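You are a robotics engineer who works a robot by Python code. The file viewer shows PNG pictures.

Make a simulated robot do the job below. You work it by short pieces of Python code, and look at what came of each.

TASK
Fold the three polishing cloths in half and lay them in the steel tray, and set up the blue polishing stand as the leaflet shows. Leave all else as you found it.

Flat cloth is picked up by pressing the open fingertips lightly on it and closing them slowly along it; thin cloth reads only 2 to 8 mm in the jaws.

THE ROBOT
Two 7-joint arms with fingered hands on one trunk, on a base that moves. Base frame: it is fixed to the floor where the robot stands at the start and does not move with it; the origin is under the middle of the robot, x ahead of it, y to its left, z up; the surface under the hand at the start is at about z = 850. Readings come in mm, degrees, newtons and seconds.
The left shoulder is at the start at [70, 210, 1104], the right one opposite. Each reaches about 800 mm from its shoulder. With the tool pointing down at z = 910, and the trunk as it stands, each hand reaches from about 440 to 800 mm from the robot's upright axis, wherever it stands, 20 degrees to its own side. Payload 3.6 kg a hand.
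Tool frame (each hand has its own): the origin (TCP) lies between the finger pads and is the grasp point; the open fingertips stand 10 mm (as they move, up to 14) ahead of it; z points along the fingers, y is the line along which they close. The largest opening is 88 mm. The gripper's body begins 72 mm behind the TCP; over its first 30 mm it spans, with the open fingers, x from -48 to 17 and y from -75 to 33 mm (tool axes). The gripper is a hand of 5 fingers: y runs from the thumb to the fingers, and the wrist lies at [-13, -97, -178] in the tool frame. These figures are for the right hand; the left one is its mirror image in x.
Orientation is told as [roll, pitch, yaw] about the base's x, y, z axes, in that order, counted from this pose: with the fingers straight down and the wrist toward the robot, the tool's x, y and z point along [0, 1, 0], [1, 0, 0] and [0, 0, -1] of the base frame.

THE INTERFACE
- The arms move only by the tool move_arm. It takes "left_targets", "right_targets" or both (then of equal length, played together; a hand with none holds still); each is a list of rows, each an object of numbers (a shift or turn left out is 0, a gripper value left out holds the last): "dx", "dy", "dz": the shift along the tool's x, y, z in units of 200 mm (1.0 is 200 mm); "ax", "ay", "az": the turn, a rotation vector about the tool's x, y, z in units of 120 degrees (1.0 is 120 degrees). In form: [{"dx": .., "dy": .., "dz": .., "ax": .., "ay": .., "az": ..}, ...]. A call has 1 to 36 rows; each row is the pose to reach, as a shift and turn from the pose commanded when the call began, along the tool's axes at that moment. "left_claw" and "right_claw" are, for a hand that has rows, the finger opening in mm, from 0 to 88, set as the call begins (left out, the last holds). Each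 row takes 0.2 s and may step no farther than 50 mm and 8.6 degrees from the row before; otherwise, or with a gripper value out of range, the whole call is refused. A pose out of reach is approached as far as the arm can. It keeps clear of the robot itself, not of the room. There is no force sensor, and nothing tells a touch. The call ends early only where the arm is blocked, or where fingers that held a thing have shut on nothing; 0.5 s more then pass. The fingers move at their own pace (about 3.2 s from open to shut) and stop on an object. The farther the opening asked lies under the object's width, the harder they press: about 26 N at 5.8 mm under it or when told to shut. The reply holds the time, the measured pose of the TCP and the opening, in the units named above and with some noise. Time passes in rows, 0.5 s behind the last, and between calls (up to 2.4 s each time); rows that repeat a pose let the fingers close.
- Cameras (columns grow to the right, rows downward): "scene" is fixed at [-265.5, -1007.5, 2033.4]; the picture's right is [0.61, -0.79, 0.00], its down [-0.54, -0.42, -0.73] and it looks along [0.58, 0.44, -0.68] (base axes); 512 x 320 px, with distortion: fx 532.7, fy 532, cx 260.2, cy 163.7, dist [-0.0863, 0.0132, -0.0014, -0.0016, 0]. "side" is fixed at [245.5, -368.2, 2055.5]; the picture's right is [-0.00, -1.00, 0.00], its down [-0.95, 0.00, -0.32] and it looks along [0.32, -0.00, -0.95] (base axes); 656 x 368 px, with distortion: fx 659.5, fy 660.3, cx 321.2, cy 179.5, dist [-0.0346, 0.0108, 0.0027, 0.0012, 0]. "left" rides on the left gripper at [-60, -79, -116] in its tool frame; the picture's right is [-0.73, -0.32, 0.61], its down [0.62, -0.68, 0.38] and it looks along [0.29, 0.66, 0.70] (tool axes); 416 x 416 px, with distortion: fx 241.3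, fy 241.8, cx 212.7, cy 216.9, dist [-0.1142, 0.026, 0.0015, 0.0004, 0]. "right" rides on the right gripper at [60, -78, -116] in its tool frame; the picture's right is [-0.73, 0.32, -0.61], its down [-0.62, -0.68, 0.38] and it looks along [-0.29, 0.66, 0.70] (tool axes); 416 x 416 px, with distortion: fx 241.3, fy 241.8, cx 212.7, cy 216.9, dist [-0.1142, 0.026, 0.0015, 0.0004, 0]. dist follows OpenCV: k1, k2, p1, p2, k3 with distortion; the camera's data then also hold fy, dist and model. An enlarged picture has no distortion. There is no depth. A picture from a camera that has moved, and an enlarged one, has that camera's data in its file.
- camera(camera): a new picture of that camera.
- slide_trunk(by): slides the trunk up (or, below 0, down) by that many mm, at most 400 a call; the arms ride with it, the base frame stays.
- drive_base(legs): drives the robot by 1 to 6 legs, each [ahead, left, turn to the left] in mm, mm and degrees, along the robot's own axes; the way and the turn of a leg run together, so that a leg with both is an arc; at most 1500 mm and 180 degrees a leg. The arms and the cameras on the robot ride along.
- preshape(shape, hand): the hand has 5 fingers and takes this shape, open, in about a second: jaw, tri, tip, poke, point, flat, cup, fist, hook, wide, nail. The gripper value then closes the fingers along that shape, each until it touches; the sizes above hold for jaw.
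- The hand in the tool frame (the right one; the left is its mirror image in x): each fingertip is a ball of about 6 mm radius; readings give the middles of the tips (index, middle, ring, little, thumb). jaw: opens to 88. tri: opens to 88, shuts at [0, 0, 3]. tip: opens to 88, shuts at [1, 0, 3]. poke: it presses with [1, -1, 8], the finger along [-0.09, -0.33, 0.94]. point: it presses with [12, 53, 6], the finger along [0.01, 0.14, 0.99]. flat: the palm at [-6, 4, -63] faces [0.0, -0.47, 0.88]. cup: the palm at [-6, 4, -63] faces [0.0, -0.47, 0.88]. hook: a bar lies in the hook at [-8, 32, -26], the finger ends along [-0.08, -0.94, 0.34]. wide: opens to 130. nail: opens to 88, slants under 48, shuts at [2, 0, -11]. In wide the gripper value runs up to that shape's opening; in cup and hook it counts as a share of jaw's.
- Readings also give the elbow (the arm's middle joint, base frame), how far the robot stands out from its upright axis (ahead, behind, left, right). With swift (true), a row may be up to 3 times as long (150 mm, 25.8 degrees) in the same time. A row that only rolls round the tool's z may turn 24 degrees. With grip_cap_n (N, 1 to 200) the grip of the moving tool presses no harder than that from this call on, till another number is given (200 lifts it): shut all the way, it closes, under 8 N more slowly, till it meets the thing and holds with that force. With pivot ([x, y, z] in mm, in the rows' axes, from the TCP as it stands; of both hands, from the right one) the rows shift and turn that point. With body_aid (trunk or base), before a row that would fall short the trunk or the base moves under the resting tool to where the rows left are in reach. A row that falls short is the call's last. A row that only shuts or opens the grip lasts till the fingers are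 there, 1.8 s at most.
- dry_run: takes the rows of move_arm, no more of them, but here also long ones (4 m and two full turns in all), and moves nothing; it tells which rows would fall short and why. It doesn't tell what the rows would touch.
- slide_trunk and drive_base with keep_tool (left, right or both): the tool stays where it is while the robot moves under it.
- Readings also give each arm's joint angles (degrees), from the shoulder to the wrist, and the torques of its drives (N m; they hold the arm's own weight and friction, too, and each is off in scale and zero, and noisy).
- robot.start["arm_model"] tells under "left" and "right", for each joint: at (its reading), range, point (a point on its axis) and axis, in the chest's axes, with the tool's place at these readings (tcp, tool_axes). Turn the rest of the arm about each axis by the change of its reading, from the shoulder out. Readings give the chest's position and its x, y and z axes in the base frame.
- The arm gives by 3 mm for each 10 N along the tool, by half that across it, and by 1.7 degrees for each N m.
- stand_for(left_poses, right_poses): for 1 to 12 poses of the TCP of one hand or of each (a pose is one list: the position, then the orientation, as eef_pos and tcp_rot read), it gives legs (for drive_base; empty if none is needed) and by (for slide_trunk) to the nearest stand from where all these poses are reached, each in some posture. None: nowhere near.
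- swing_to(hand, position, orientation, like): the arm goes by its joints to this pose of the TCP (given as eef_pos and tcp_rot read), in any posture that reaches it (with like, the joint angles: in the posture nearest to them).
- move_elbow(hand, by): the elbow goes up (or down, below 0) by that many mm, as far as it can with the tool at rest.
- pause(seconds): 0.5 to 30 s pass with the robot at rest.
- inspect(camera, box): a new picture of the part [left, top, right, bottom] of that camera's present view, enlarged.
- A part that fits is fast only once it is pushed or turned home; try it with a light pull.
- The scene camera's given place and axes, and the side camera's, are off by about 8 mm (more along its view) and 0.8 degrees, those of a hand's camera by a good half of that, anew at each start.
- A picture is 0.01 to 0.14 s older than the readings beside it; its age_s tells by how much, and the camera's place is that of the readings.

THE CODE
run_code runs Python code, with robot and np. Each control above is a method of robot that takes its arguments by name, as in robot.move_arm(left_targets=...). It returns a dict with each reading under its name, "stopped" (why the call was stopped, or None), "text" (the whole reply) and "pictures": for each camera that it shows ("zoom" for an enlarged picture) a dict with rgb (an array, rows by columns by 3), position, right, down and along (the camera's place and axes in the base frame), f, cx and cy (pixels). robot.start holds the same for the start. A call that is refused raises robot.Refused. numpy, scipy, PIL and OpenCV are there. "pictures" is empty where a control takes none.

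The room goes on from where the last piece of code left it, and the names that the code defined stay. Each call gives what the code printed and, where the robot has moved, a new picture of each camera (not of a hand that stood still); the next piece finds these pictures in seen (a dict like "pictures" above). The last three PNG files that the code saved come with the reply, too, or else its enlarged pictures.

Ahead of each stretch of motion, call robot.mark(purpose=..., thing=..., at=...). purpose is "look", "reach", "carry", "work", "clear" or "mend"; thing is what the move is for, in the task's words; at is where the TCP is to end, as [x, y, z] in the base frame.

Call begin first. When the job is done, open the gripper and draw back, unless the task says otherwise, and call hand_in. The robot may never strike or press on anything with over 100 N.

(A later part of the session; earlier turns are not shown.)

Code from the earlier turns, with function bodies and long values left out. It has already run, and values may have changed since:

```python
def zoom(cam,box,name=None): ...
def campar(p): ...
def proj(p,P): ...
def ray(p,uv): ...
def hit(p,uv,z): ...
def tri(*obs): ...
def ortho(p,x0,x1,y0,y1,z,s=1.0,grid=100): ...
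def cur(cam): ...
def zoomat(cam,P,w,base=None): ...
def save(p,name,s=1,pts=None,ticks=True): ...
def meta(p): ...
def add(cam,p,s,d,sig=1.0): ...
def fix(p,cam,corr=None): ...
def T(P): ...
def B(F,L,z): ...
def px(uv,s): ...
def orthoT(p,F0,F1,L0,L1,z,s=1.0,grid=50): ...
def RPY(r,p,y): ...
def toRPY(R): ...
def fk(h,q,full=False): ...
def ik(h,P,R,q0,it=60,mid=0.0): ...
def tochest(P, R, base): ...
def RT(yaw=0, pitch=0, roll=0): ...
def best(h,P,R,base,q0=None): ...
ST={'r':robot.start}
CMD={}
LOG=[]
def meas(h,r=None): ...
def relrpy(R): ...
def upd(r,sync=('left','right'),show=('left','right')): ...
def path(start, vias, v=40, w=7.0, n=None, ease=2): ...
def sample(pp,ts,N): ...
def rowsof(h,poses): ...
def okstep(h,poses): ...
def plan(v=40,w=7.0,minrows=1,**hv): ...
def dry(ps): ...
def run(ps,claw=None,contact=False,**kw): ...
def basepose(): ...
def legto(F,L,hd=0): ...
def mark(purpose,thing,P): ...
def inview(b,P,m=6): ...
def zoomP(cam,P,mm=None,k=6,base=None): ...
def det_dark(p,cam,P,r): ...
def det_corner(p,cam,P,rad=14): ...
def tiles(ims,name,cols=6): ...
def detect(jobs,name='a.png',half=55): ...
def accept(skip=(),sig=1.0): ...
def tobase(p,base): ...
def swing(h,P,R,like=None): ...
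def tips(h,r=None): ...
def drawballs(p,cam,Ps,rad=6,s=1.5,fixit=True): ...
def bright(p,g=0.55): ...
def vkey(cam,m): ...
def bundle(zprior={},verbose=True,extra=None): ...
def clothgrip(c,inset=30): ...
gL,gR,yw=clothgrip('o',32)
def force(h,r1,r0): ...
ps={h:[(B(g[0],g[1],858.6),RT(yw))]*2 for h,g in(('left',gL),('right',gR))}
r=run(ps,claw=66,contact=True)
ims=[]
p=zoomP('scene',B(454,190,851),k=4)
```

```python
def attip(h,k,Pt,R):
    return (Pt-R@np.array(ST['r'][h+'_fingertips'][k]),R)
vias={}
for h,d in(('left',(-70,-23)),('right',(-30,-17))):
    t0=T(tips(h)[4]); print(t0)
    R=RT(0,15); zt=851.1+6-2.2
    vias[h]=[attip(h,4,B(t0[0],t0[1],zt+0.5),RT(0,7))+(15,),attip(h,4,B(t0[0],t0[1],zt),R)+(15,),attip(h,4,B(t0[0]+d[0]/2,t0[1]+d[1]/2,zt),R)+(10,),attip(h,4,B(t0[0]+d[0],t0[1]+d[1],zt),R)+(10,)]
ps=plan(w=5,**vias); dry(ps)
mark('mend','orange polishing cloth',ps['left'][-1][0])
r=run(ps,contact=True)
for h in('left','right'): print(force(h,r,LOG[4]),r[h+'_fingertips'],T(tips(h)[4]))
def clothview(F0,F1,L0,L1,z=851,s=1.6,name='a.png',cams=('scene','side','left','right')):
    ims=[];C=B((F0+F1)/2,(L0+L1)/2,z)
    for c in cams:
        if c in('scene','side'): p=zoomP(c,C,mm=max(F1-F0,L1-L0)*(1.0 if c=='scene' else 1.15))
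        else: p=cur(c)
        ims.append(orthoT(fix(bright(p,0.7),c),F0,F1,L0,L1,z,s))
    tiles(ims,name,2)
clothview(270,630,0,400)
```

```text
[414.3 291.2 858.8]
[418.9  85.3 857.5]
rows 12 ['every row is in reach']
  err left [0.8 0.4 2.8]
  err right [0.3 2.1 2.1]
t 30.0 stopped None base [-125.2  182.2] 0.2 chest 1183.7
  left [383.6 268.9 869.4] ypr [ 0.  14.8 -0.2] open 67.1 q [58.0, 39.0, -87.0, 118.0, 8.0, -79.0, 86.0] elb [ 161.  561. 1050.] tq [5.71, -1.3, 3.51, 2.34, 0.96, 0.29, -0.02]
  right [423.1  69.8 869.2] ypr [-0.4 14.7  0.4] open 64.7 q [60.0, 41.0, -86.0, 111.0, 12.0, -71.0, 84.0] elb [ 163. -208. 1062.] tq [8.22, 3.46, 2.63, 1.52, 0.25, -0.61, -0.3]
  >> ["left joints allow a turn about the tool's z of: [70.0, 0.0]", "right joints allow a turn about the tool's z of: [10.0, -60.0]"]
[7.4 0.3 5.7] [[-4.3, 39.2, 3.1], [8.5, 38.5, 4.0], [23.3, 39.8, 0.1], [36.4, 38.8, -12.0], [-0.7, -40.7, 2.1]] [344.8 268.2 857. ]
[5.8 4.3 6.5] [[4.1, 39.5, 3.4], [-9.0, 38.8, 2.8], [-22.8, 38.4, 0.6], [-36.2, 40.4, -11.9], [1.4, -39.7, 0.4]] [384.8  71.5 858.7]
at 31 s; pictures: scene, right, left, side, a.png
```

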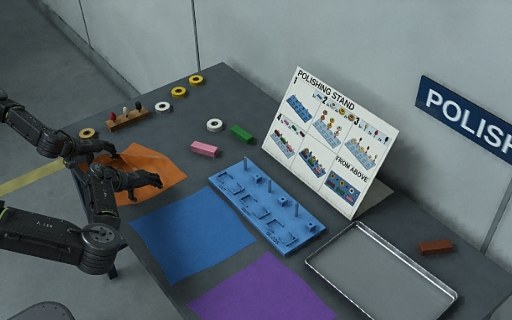

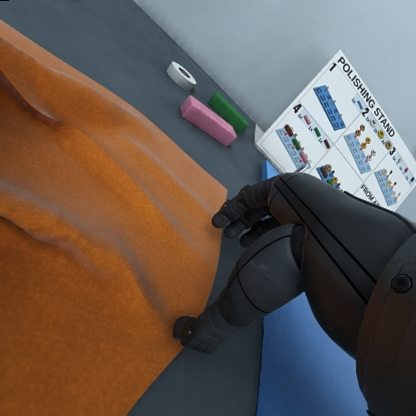

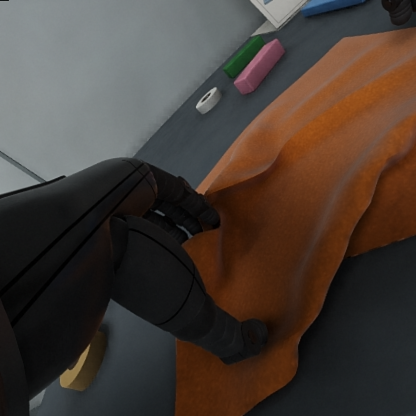

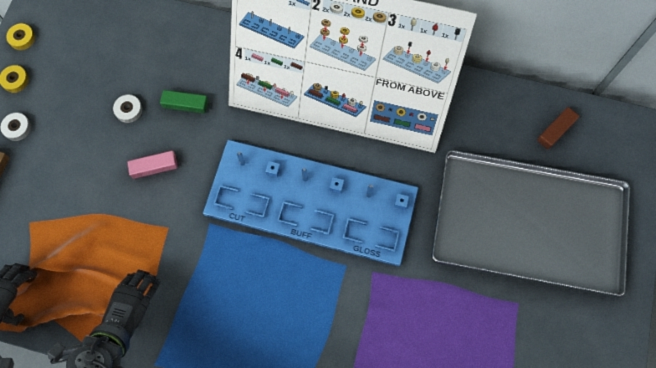

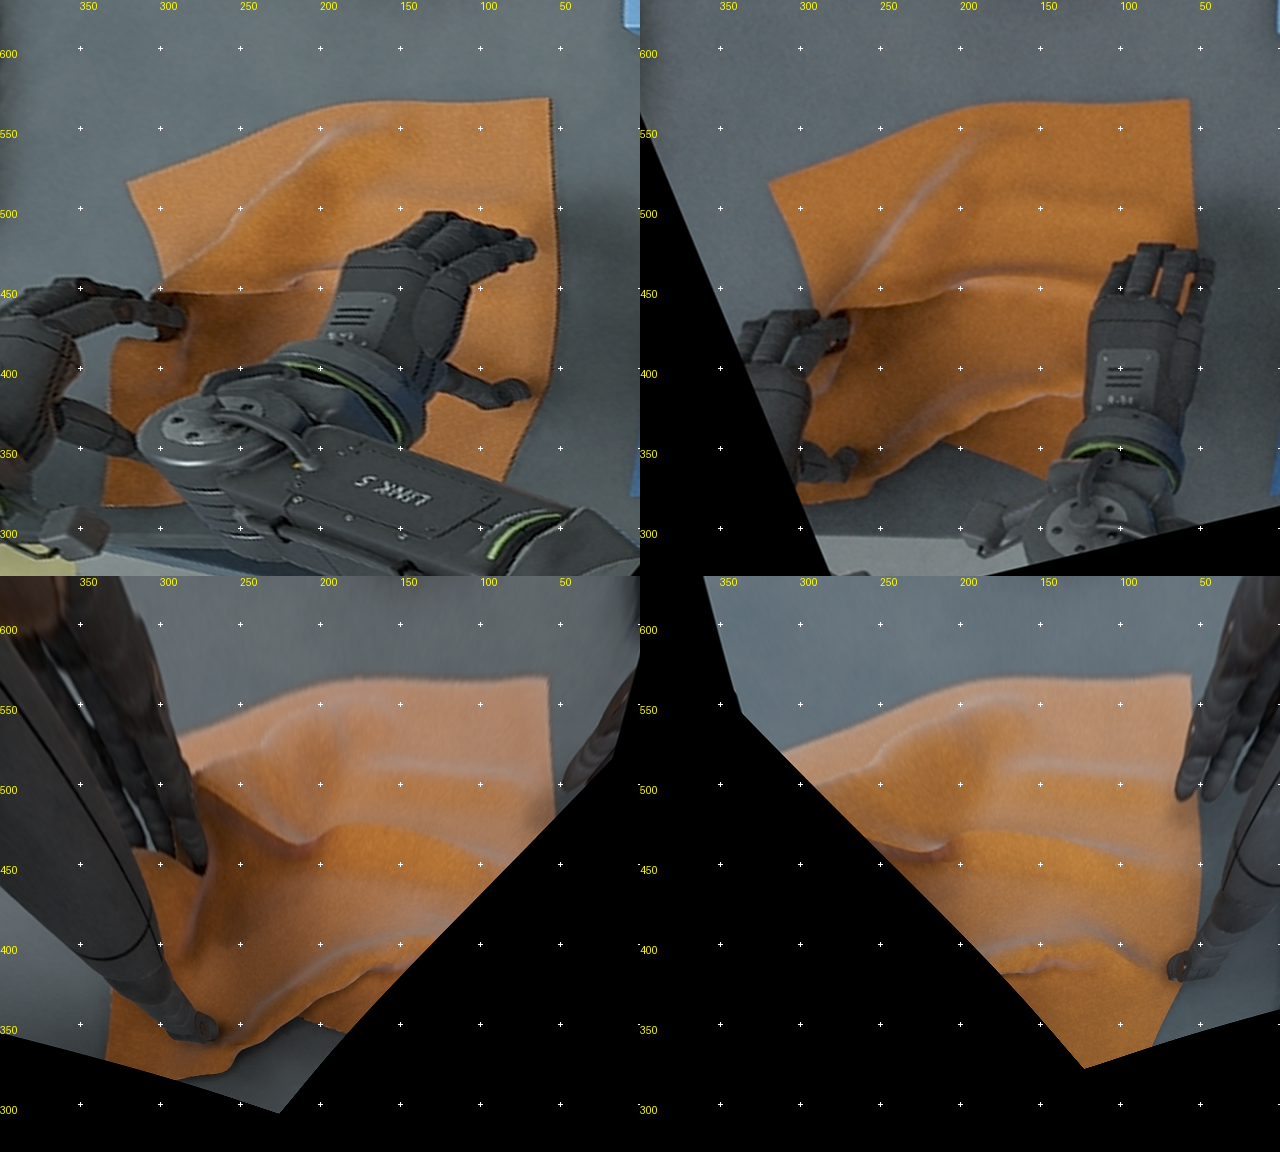

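```python
tp=tips('left')
p=zoomP('left',tp[0],k=3); save(bright(p,0.55),'a.png',2.2)
p=zoomP('scene',tp[0],k=6); save(bright(p,0.6),'b.png',2.3)
p=zoomP('side',tp[0],k=5); save(bright(p,0.6),'c.png',2)
```

```text
at 31 s; pictures: a.png, b.png, c.png
```

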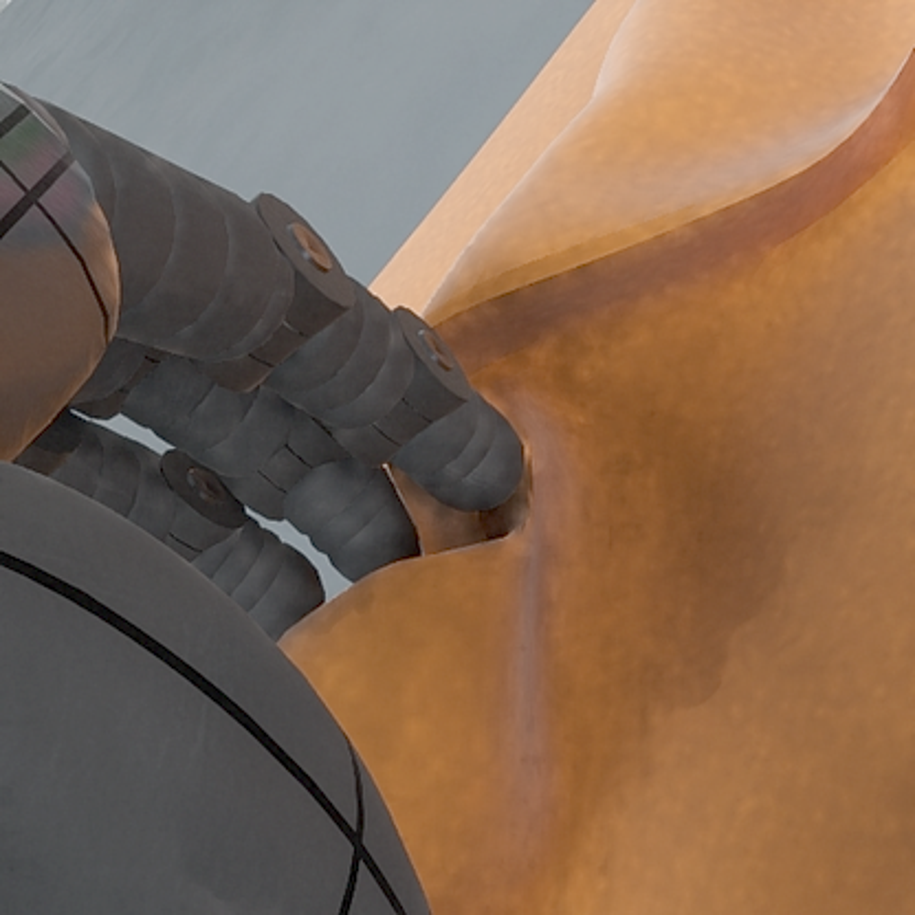

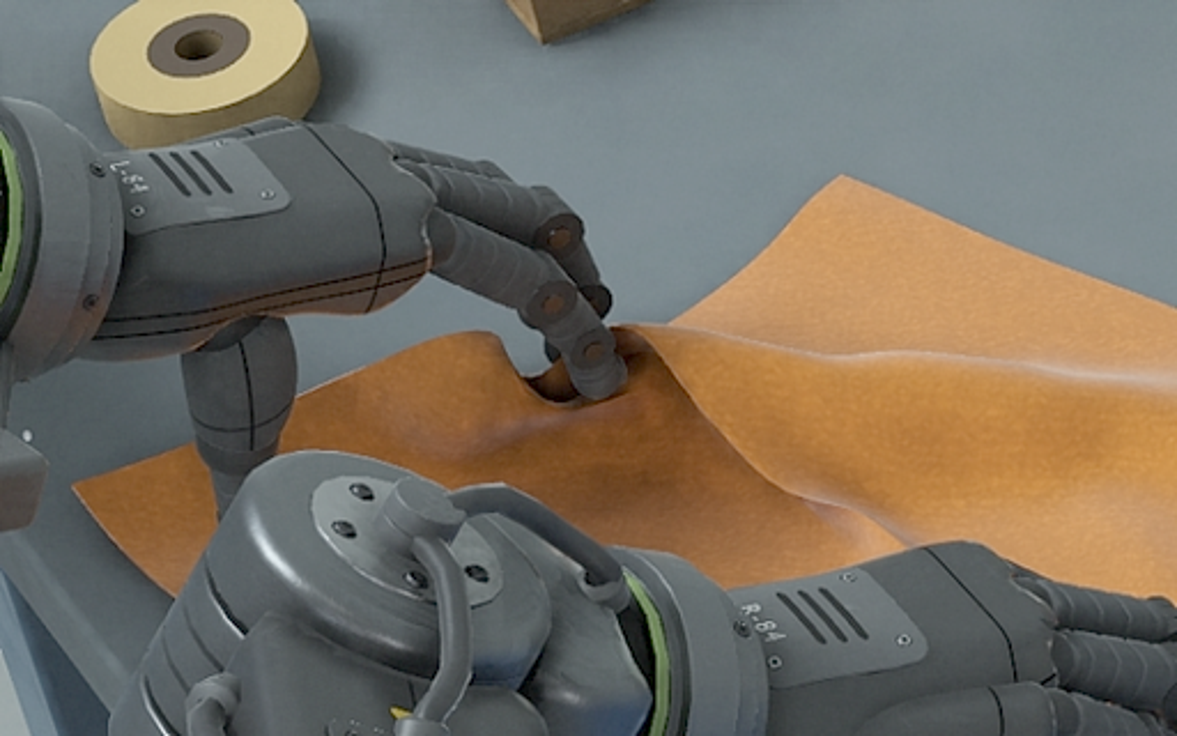

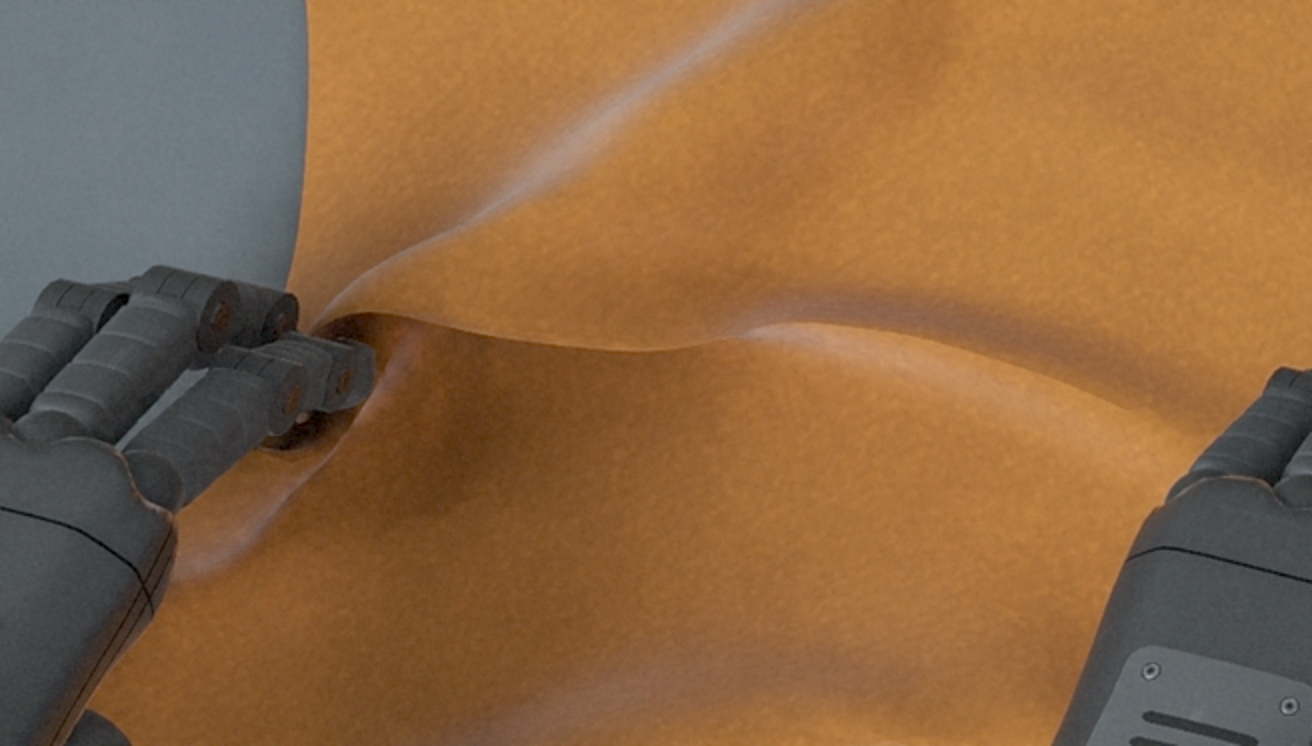

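```python
mark('mend','orange polishing cloth',CMD['left'][0])
r=robot.preshape(shape='tip',hand='left'); upd(r,sync=[],show=['left'])
print(r['left_fingertips'])
clothview(270,630,0,400)
p=zoomP('scene',tips('left')[0],k=6); save(bright(p,0.6),'b.png',2.3)
save(bright(cur('left'),0.6),'c.png',2)
```

```text
t 31.8 stopped None base [-125.2  182.2] 0.2 chest 1183.7
  left [383.7 267.8 870.2] ypr [ 0.  14.7 -0. ] open 75.7 q [58.0, 38.0, -87.0, 118.0, 9.0, -80.0, 86.0] elb [ 163.  560. 1050.] tq [5.19, -0.29, 2.29, 1.97, 1.11, 0.0, -0.08]
[[0.7, 48.2, 1.8], [8.2, -3.0, -37.8], [21.3, -6.1, -42.1], [29.9, -7.3, -47.6], [-0.2, -41.2, 3.0]]
at 34 s; pictures: scene, left, side, a.png, b.png, c.png
```

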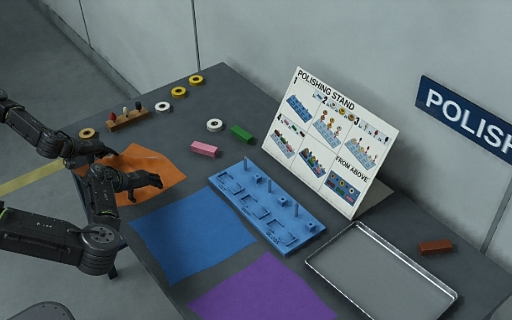

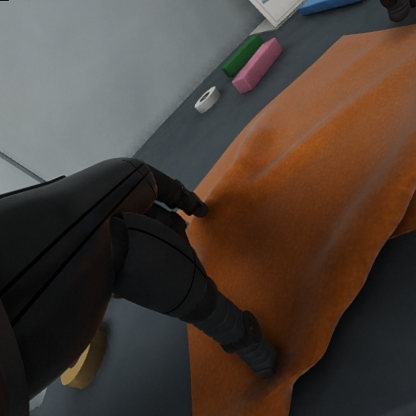

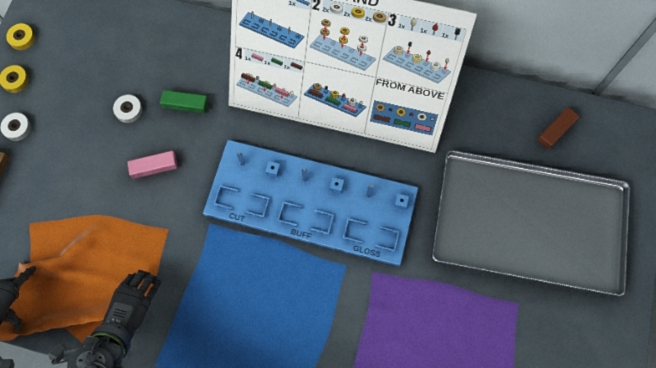

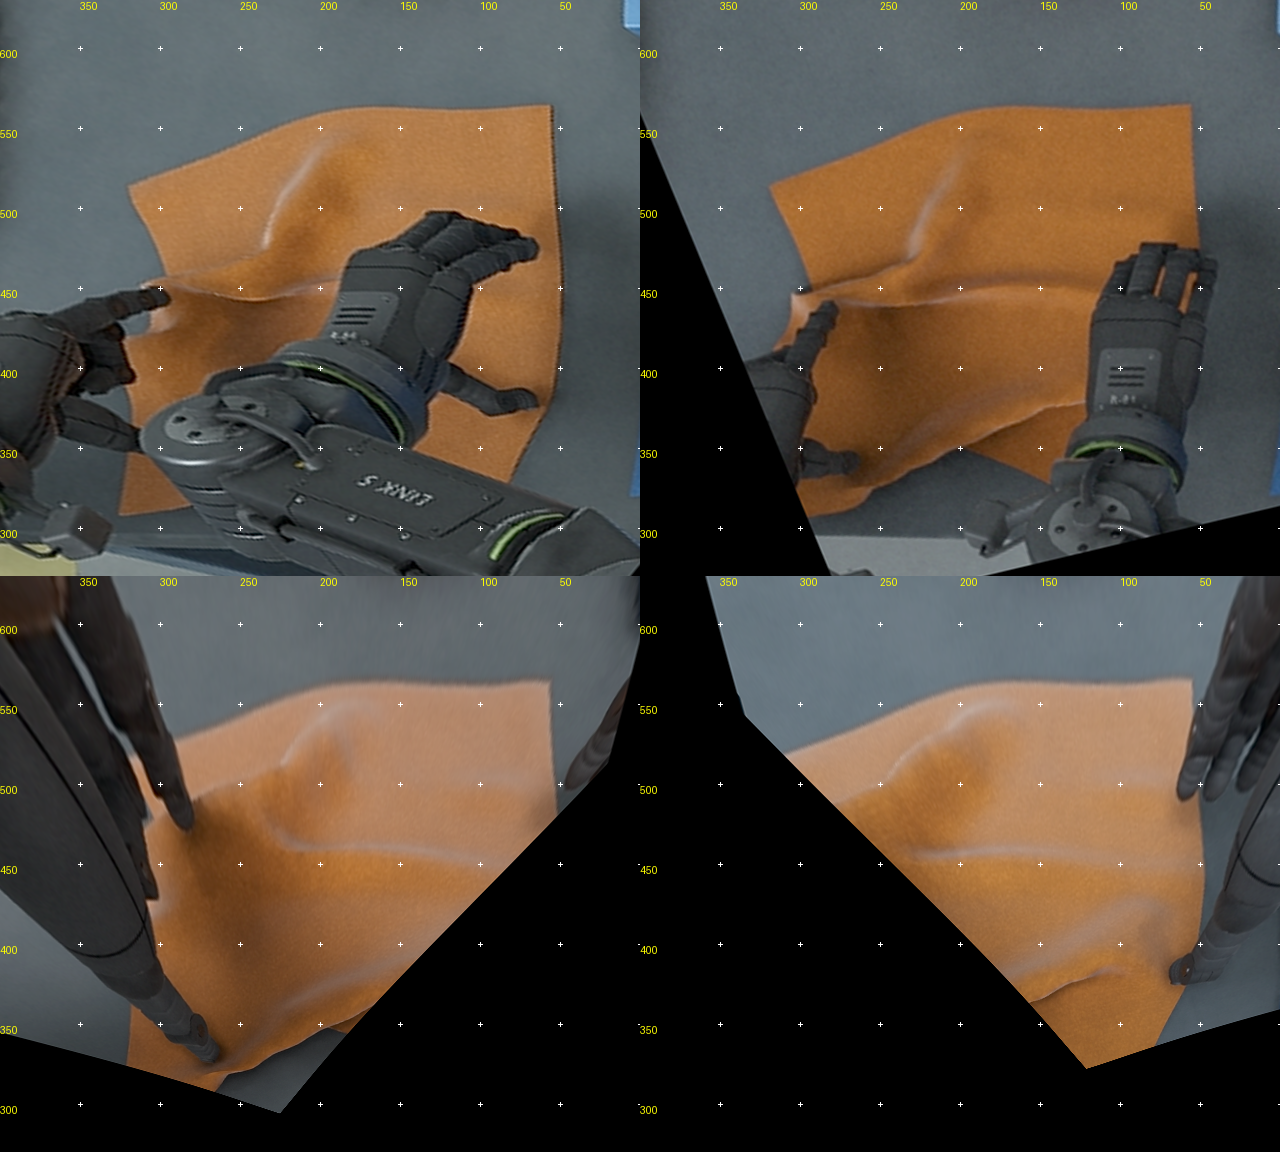

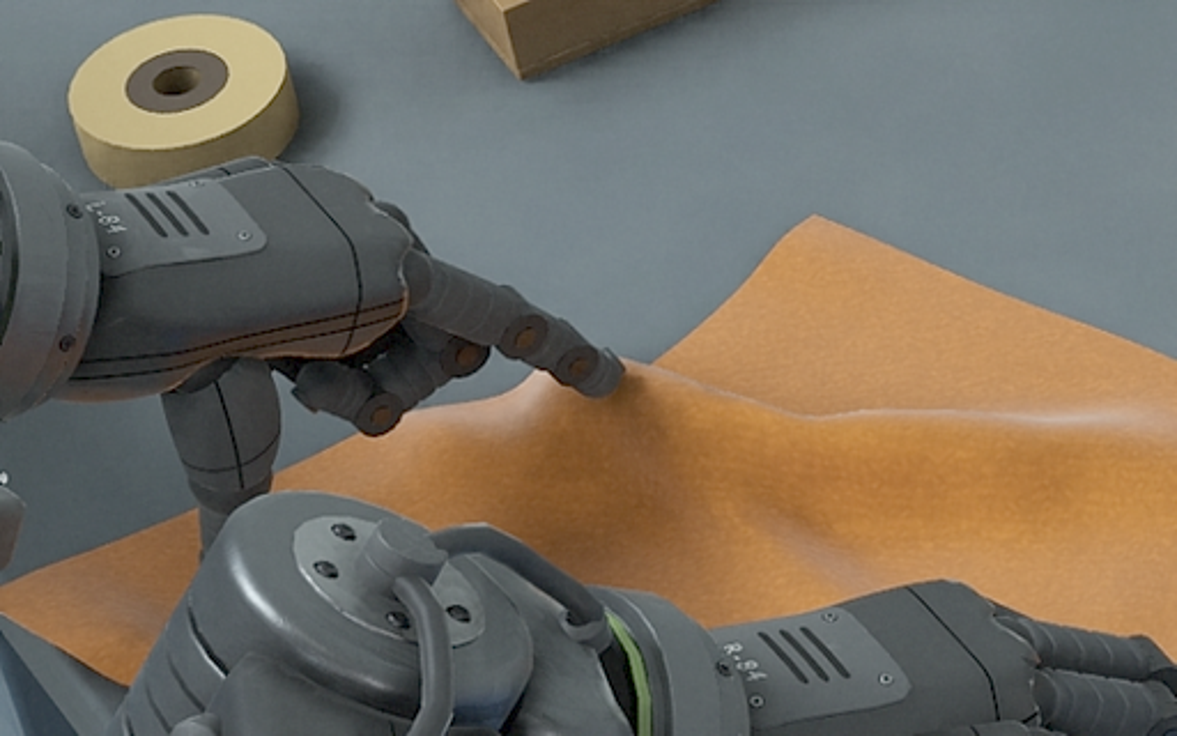

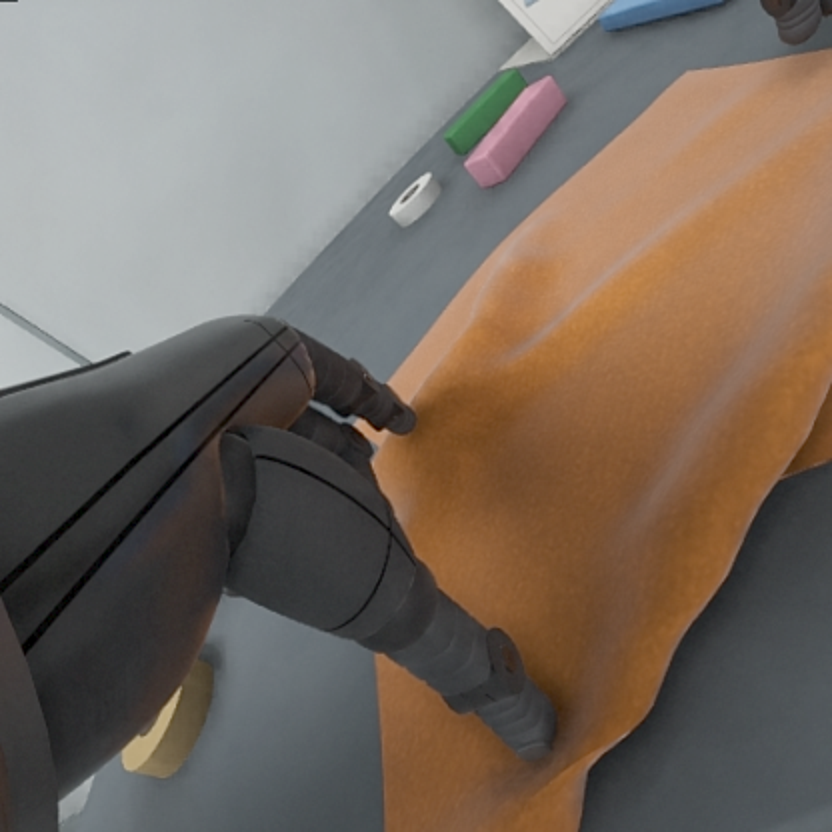

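```python
mark('mend','orange polishing cloth',B(437,282,905))
ps=plan(left=[(B(388,269,900),RT(0,11),15),(B(437,282,912),RT(0,2))],right=[(B(425,71,895),RT(0,11),15),(B(429,76,905),RT(0,2))],v=25)
dry(ps); r=run(ps,claw={'left':60,'right':None})
r=robot.preshape(shape='tip',hand='right'); upd(r,show=['right'])
for h in('left','right'): print(r[h+'_fingertips'])
clothview(270,630,0,400)
p=zoomP('scene',B(440,290,860),k=6); save(bright(p,0.6),'b.png',2.3)
p=zoomP('side',B(440,290,860),k=4); save(bright(p,0.6),'c.png',2)
```

```text
rows 6 ['every row is in reach']
  err left [-0.5 -0.3  0.5]
  err right [-0.2  0.5  0.6]
t 36.2 stopped None base [-125.2  182.2] 0.2 chest 1184.9
  left [436.5 281.7 912.5] ypr [-0.1  2.1  0.1] open 65.0 q [77.0, 37.0, -92.0, 105.0, 39.0, -72.0, 77.0] elb [ 198.  553. 1126.] tq [9.62, -1.23, 8.54, 0.71, -0.72, 0.41, 0.06]
  right [428.8  76.5 905.6] ypr [-0.1  1.9 -0.2] open 63.8 q [71.0, 38.0, -86.0, 107.0, 36.0, -74.0, 75.0] elb [ 191. -195. 1105.] tq [13.46, 0.46, 6.31, 1.68, -0.47, 0.13, 0.01]
  >> ["left joints allow a turn about the tool's z of: [120.0, -90.0]", "right joints allow a turn about the tool's z of: [90.0, -130.0]"]
t 37.1 stopped None base [-125.2  182.2] 0.2 chest 1184.9
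  right [429.1  76.7 905.7] ypr [-0.1  1.9 -0.2] open 81.9 q [71.0, 38.0, -86.0, 107.0, 36.0, -75.0, 75.0] elb [ 191. -195. 1105.] tq [13.06, 1.13, 6.01, 1.83, -0.5, 0.17, 0.03]
[[-0.4, 36.2, 4.2], [8.1, -3.7, -38.7], [21.2, -6.1, -46.4], [31.5, -6.7, -51.5], [-0.1, -38.1, 2.7]]
[[1.3, 49.6, 2.1], [-6.6, -3.2, -34.9], [-22.0, -6.8, -43.0], [-31.2, -6.7, -46.6], [0.4, -50.0, 0.9]]
at 39 s; pictures: scene, right, left, side, a.png, b.png, c.png
```

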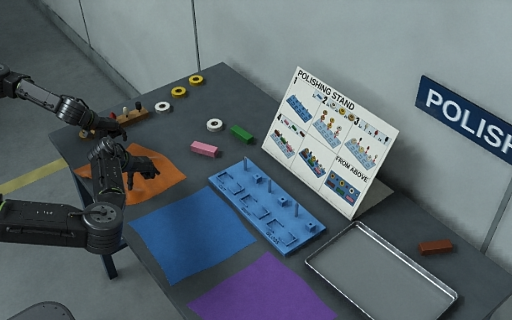

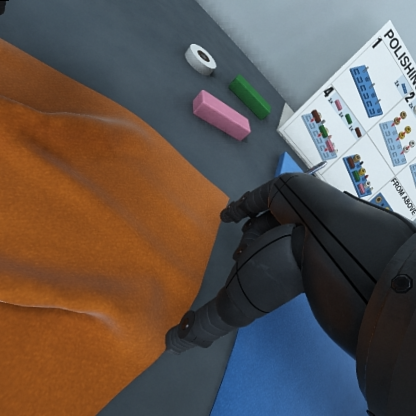

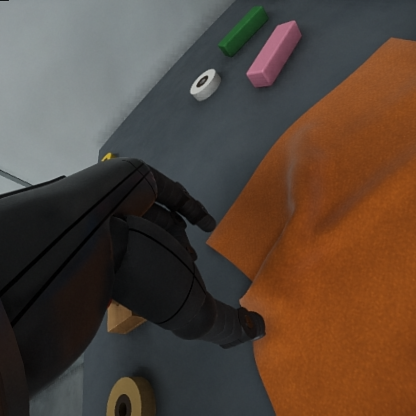

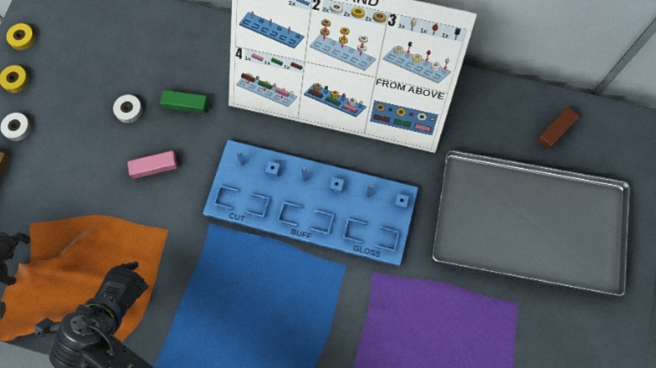

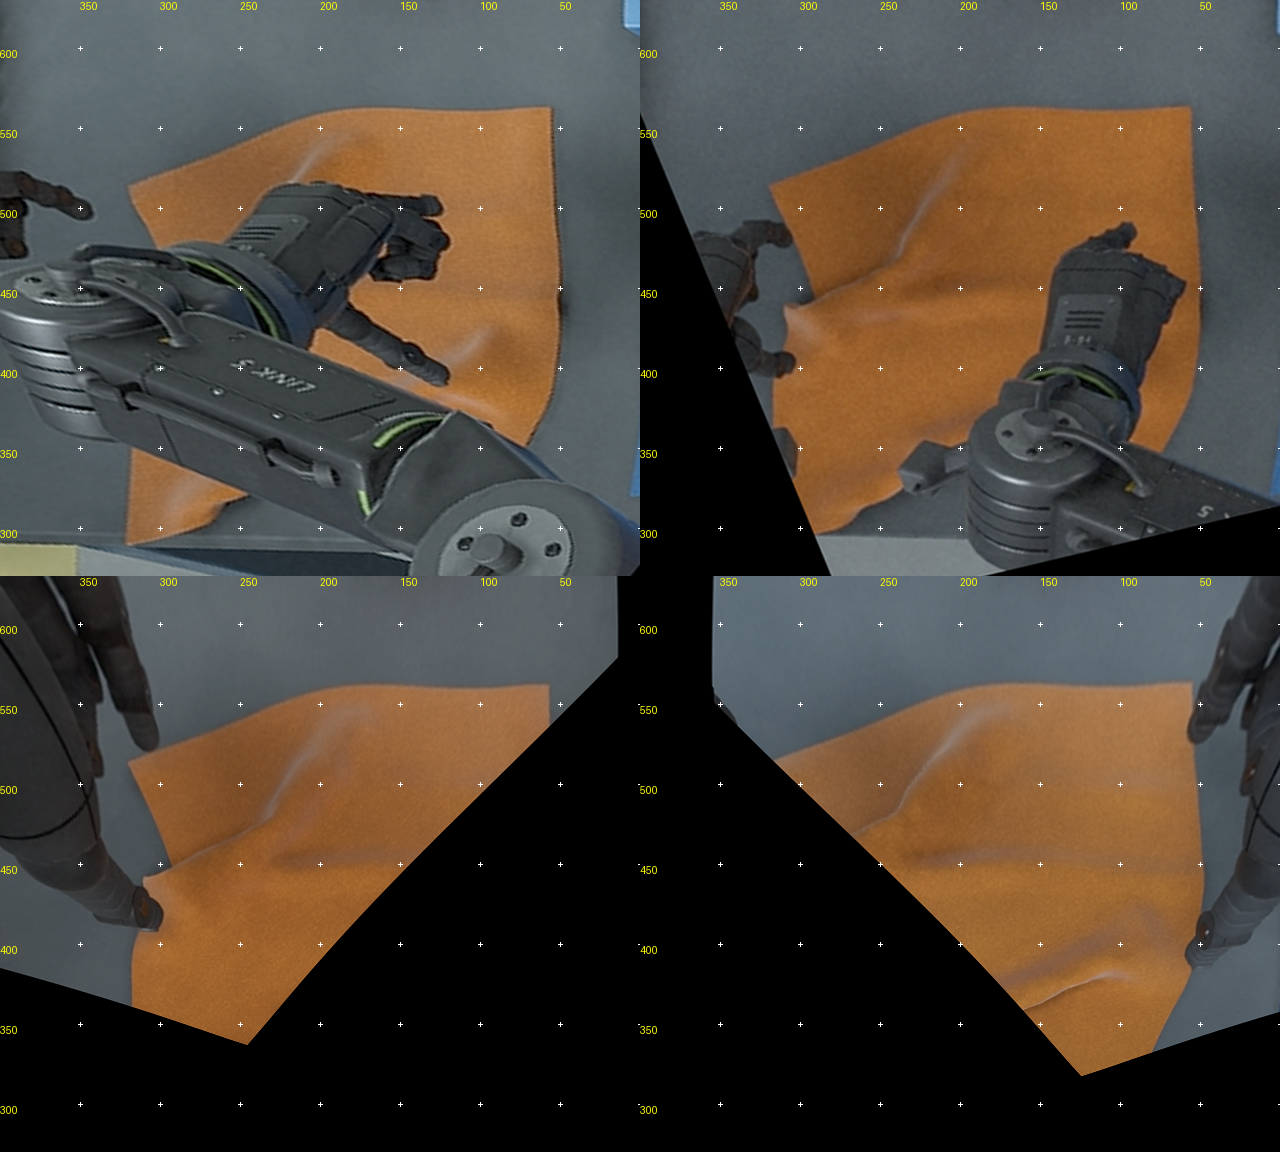

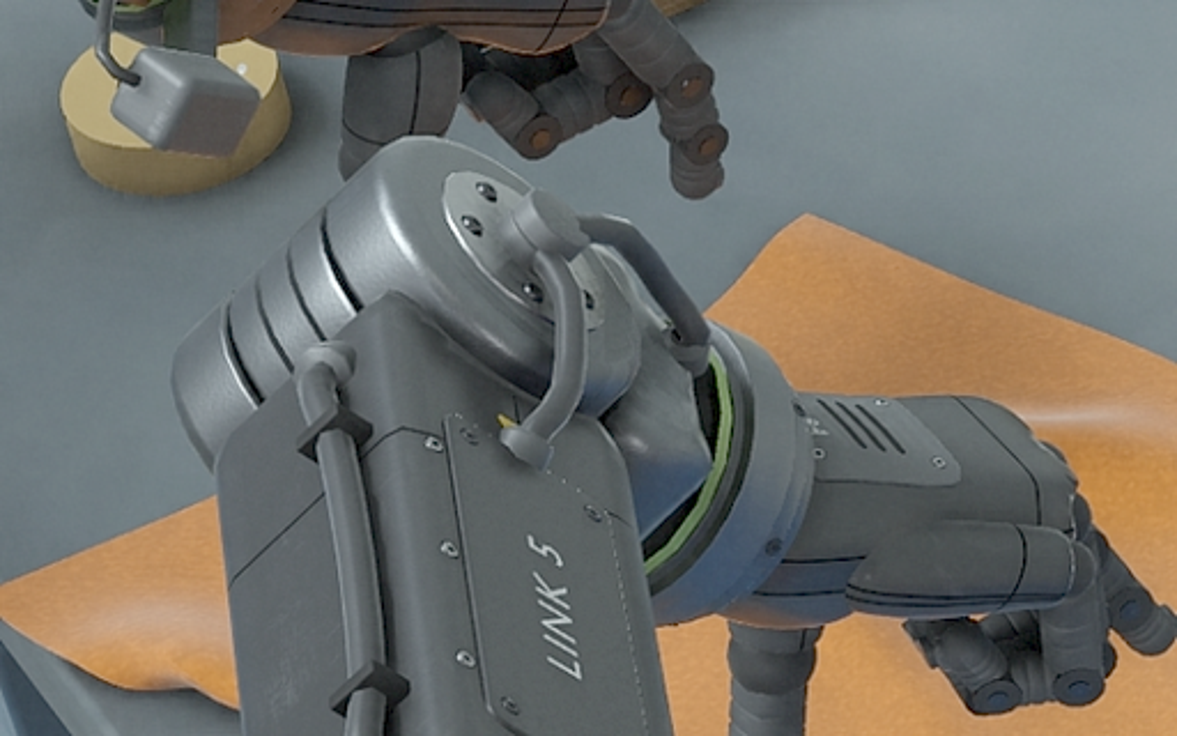

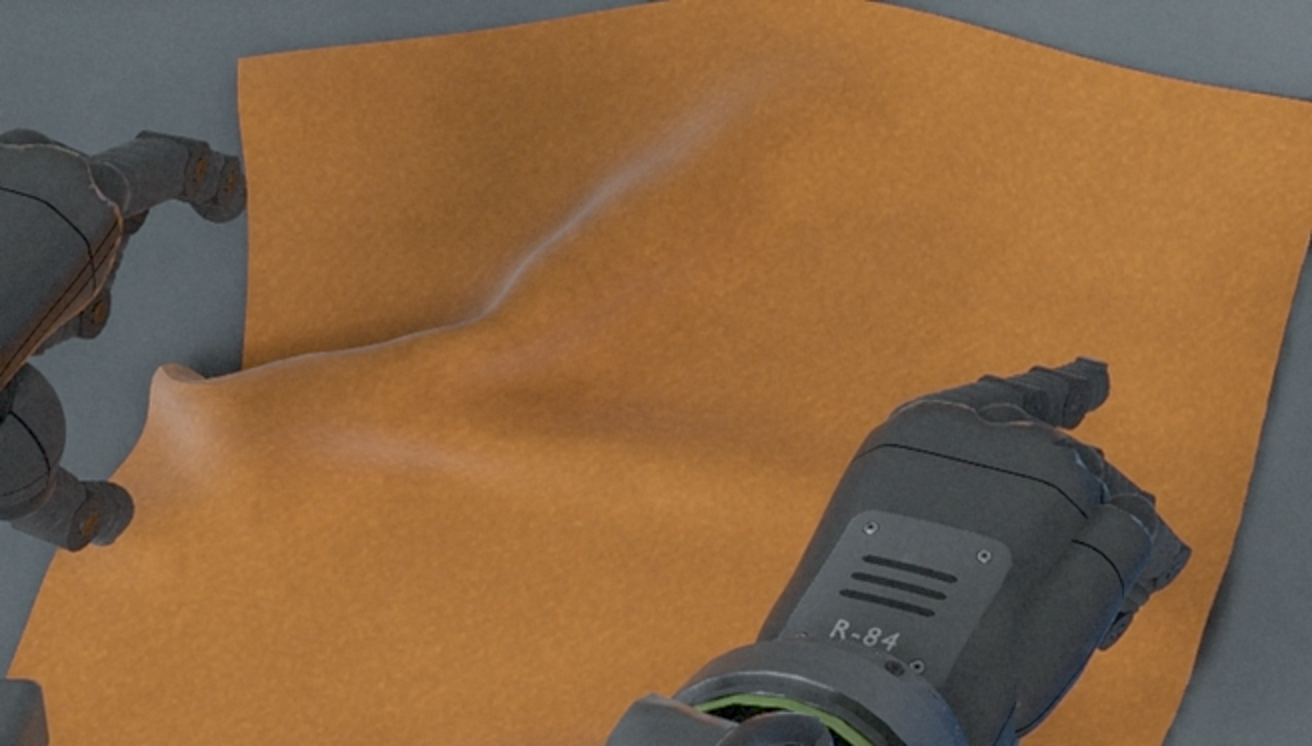

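```python
zt=851.1+6-1.5; R=RT(0,-11)
v=[attip('left',0,B(470,275,872),R)+(18,),attip('left',0,B(470,275,zt),R)+(8,),attip('left',0,B(490,286,zt),R)+(8,),attip('left',0,B(510,296,zt),R)+(8,),attip('left',0,B(508,296,873),R)+(12,),(B(428,294,885),RT(0,2),18)]
ps=plan(left=v,w=6); dry(ps)
mark('mend','orange polishing cloth',ps['left'][-1][0])
r=run(ps)
clothview(270,630,0,400)
```

```text
rows 15 ['every row is in reach']
  err left [ 0.3 -0.1  0.2]
t 45.1 stopped None base [-125.2  182.2] 0.2 chest 1183.7
  left [428.3 293.9 885.2] ypr [0.1 1.9 0.1] open 65.0 q [74.0, 39.0, -92.0, 106.0, 36.0, -70.0, 78.0] elb [ 189.  562. 1111.] tq [9.14, -0.17, 8.34, 1.3, -0.56, 0.3, 0.05]
  >> ["left joints allow a turn about the tool's z of: [130.0, -100.0]"]
at 46 s; pictures: scene, left, side, a.png
```

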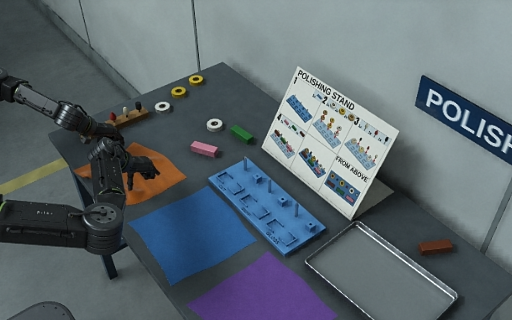

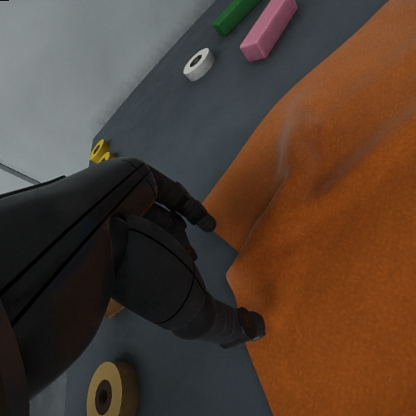

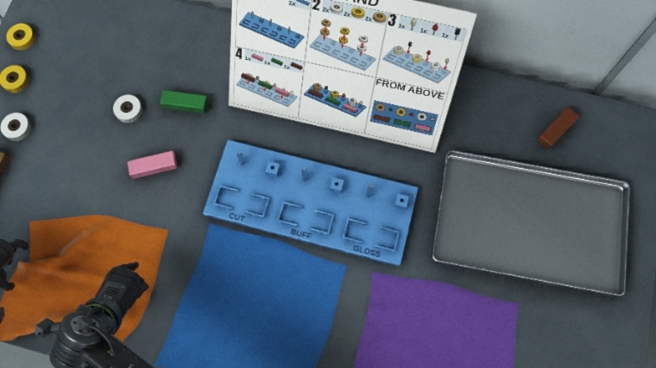

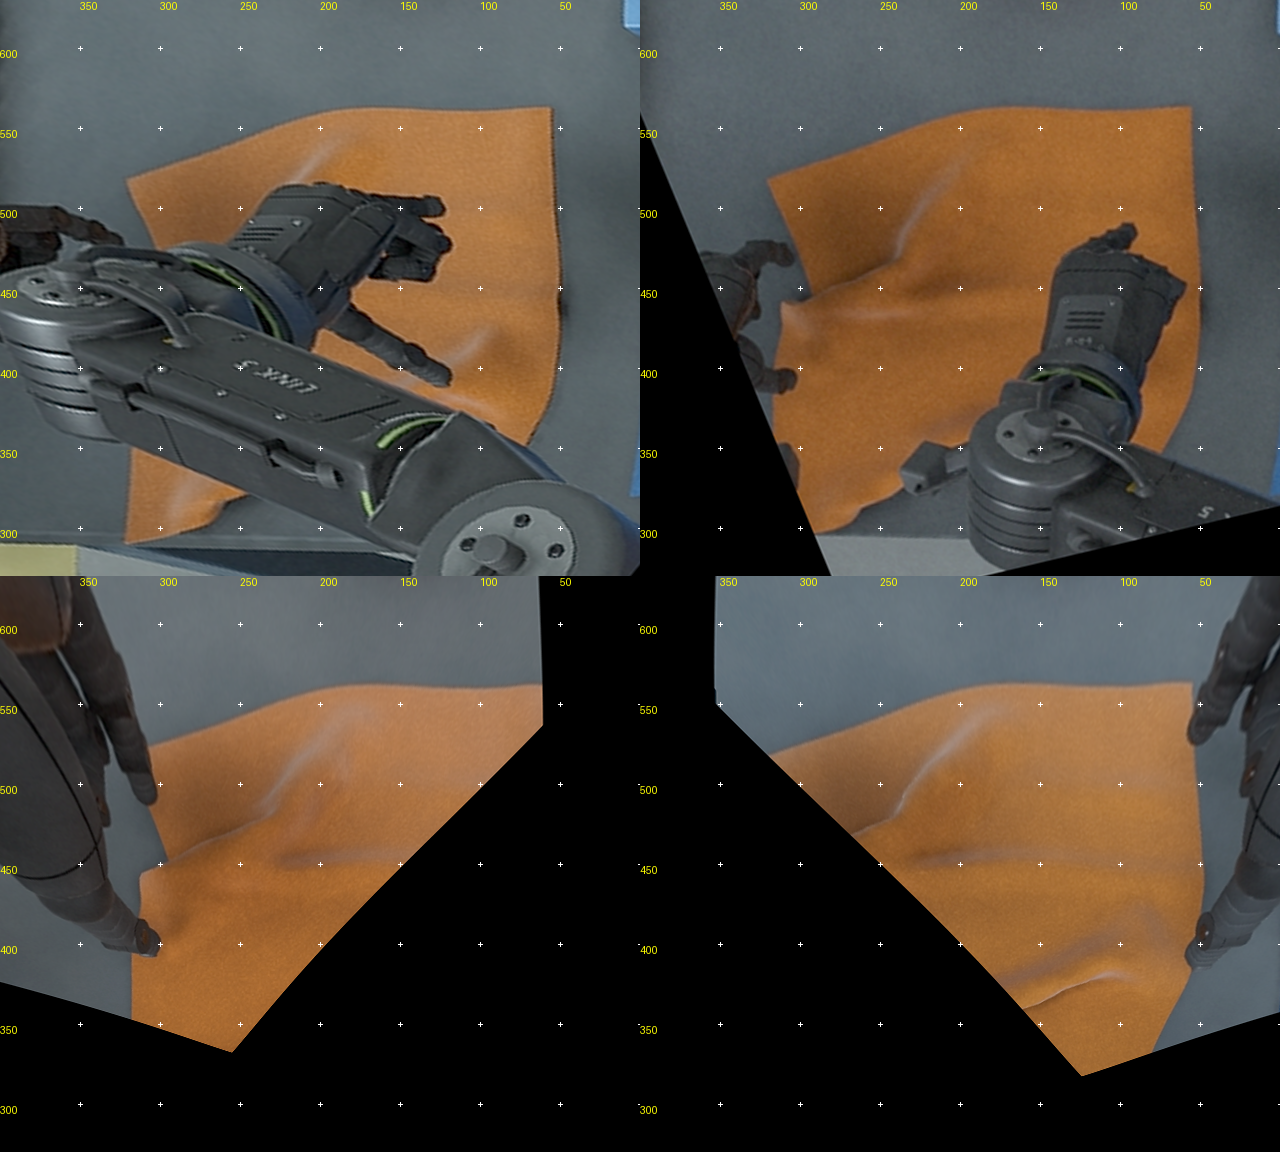

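```python
zt=853.5; R=RT(0,-11); r0=ST['r']
v=[attip('left',0,B(473,277,870),R)+(15,),attip('left',0,B(473,277,zt),R)+(7,)]
ps=plan(left=v,w=6)
mark('mend','orange polishing cloth',ps['left'][-1][0])
r=run(ps,contact=True); print(r['left_fingertips'],T(tips('left')[0]),force('left',r,r0))
```

```text
err left [ 0.4 -0.1  1.6]
t 48.0 stopped None base [-125.2  182.2] 0.2 chest 1183.9
  left [438.7 277.3 866.1] ypr [  0.1 -10.6  -0.1] open 63.3 q [75.0, 31.0, -92.0, 91.0, 52.0, -69.0, 68.0] elb [ 210.  528. 1113.] tq [9.19, -0.72, 6.99, 0.57, -0.24, 0.22, 0.01]
  >> ["left joints allow a turn about the tool's z of: [100.0, -70.0]"]
[[-0.6, 35.3, 4.1], [8.1, -3.7, -38.7], [21.2, -6.1, -46.4], [31.5, -6.7, -51.5], [-0.1, -38.1, 2.7]] [472.6 276.7 855.6] [-1.8  0.7  2.5]
at 48 s; pictures: scene, left, side
```

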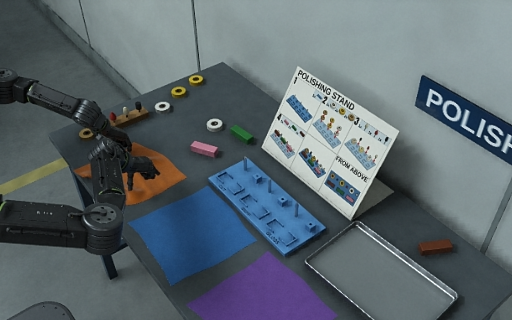

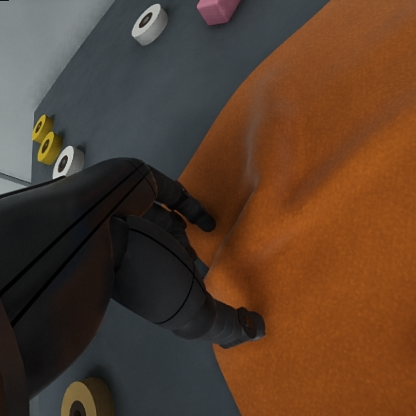

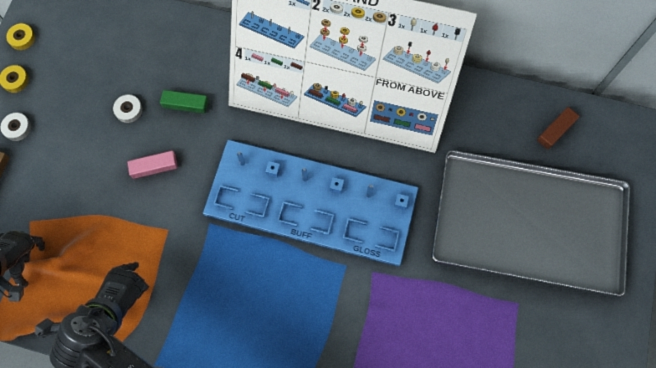

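```python
P0,R0_=CMD['left']; r0=ST['r']
ps=plan(left=[(P0+B(38,19,-0.8),R0_)],v=7)
mark('mend','orange polishing cloth',ps['left'][-1][0])
r=run(ps,contact=True); print(r['left_fingertips'],T(tips('left')[0]),force('left',r,r0))
clothview(270,630,0,400,cams=('side','left'))
```

```text
err left [-0.7 -0.5  2. ]
t 50.5 stopped None base [-125.2  182.2] 0.2 chest 1183.8
  left [475.6 295.9 865.7] ypr [  0.  -10.6  -0.1] open 63.4 q [75.0, 30.0, -90.0, 81.0, 56.0, -65.0, 59.0] elb [ 214.  519. 1113.] tq [9.68, -0.04, 6.12, -0.11, -0.89, 0.17, 0.04]
  >> ["left joints allow a turn about the tool's z of: [90.0, -70.0]"]
[[-0.6, 38.2, 2.7], [8.1, -3.7, -38.7], [21.2, -6.1, -46.4], [31.5, -6.7, -51.5], [-0.1, -38.1, 2.7]] [512.6 295.3 856. ] [-2.  -1.   1.1]
at 51 s; pictures: scene, left, side, a.png
```

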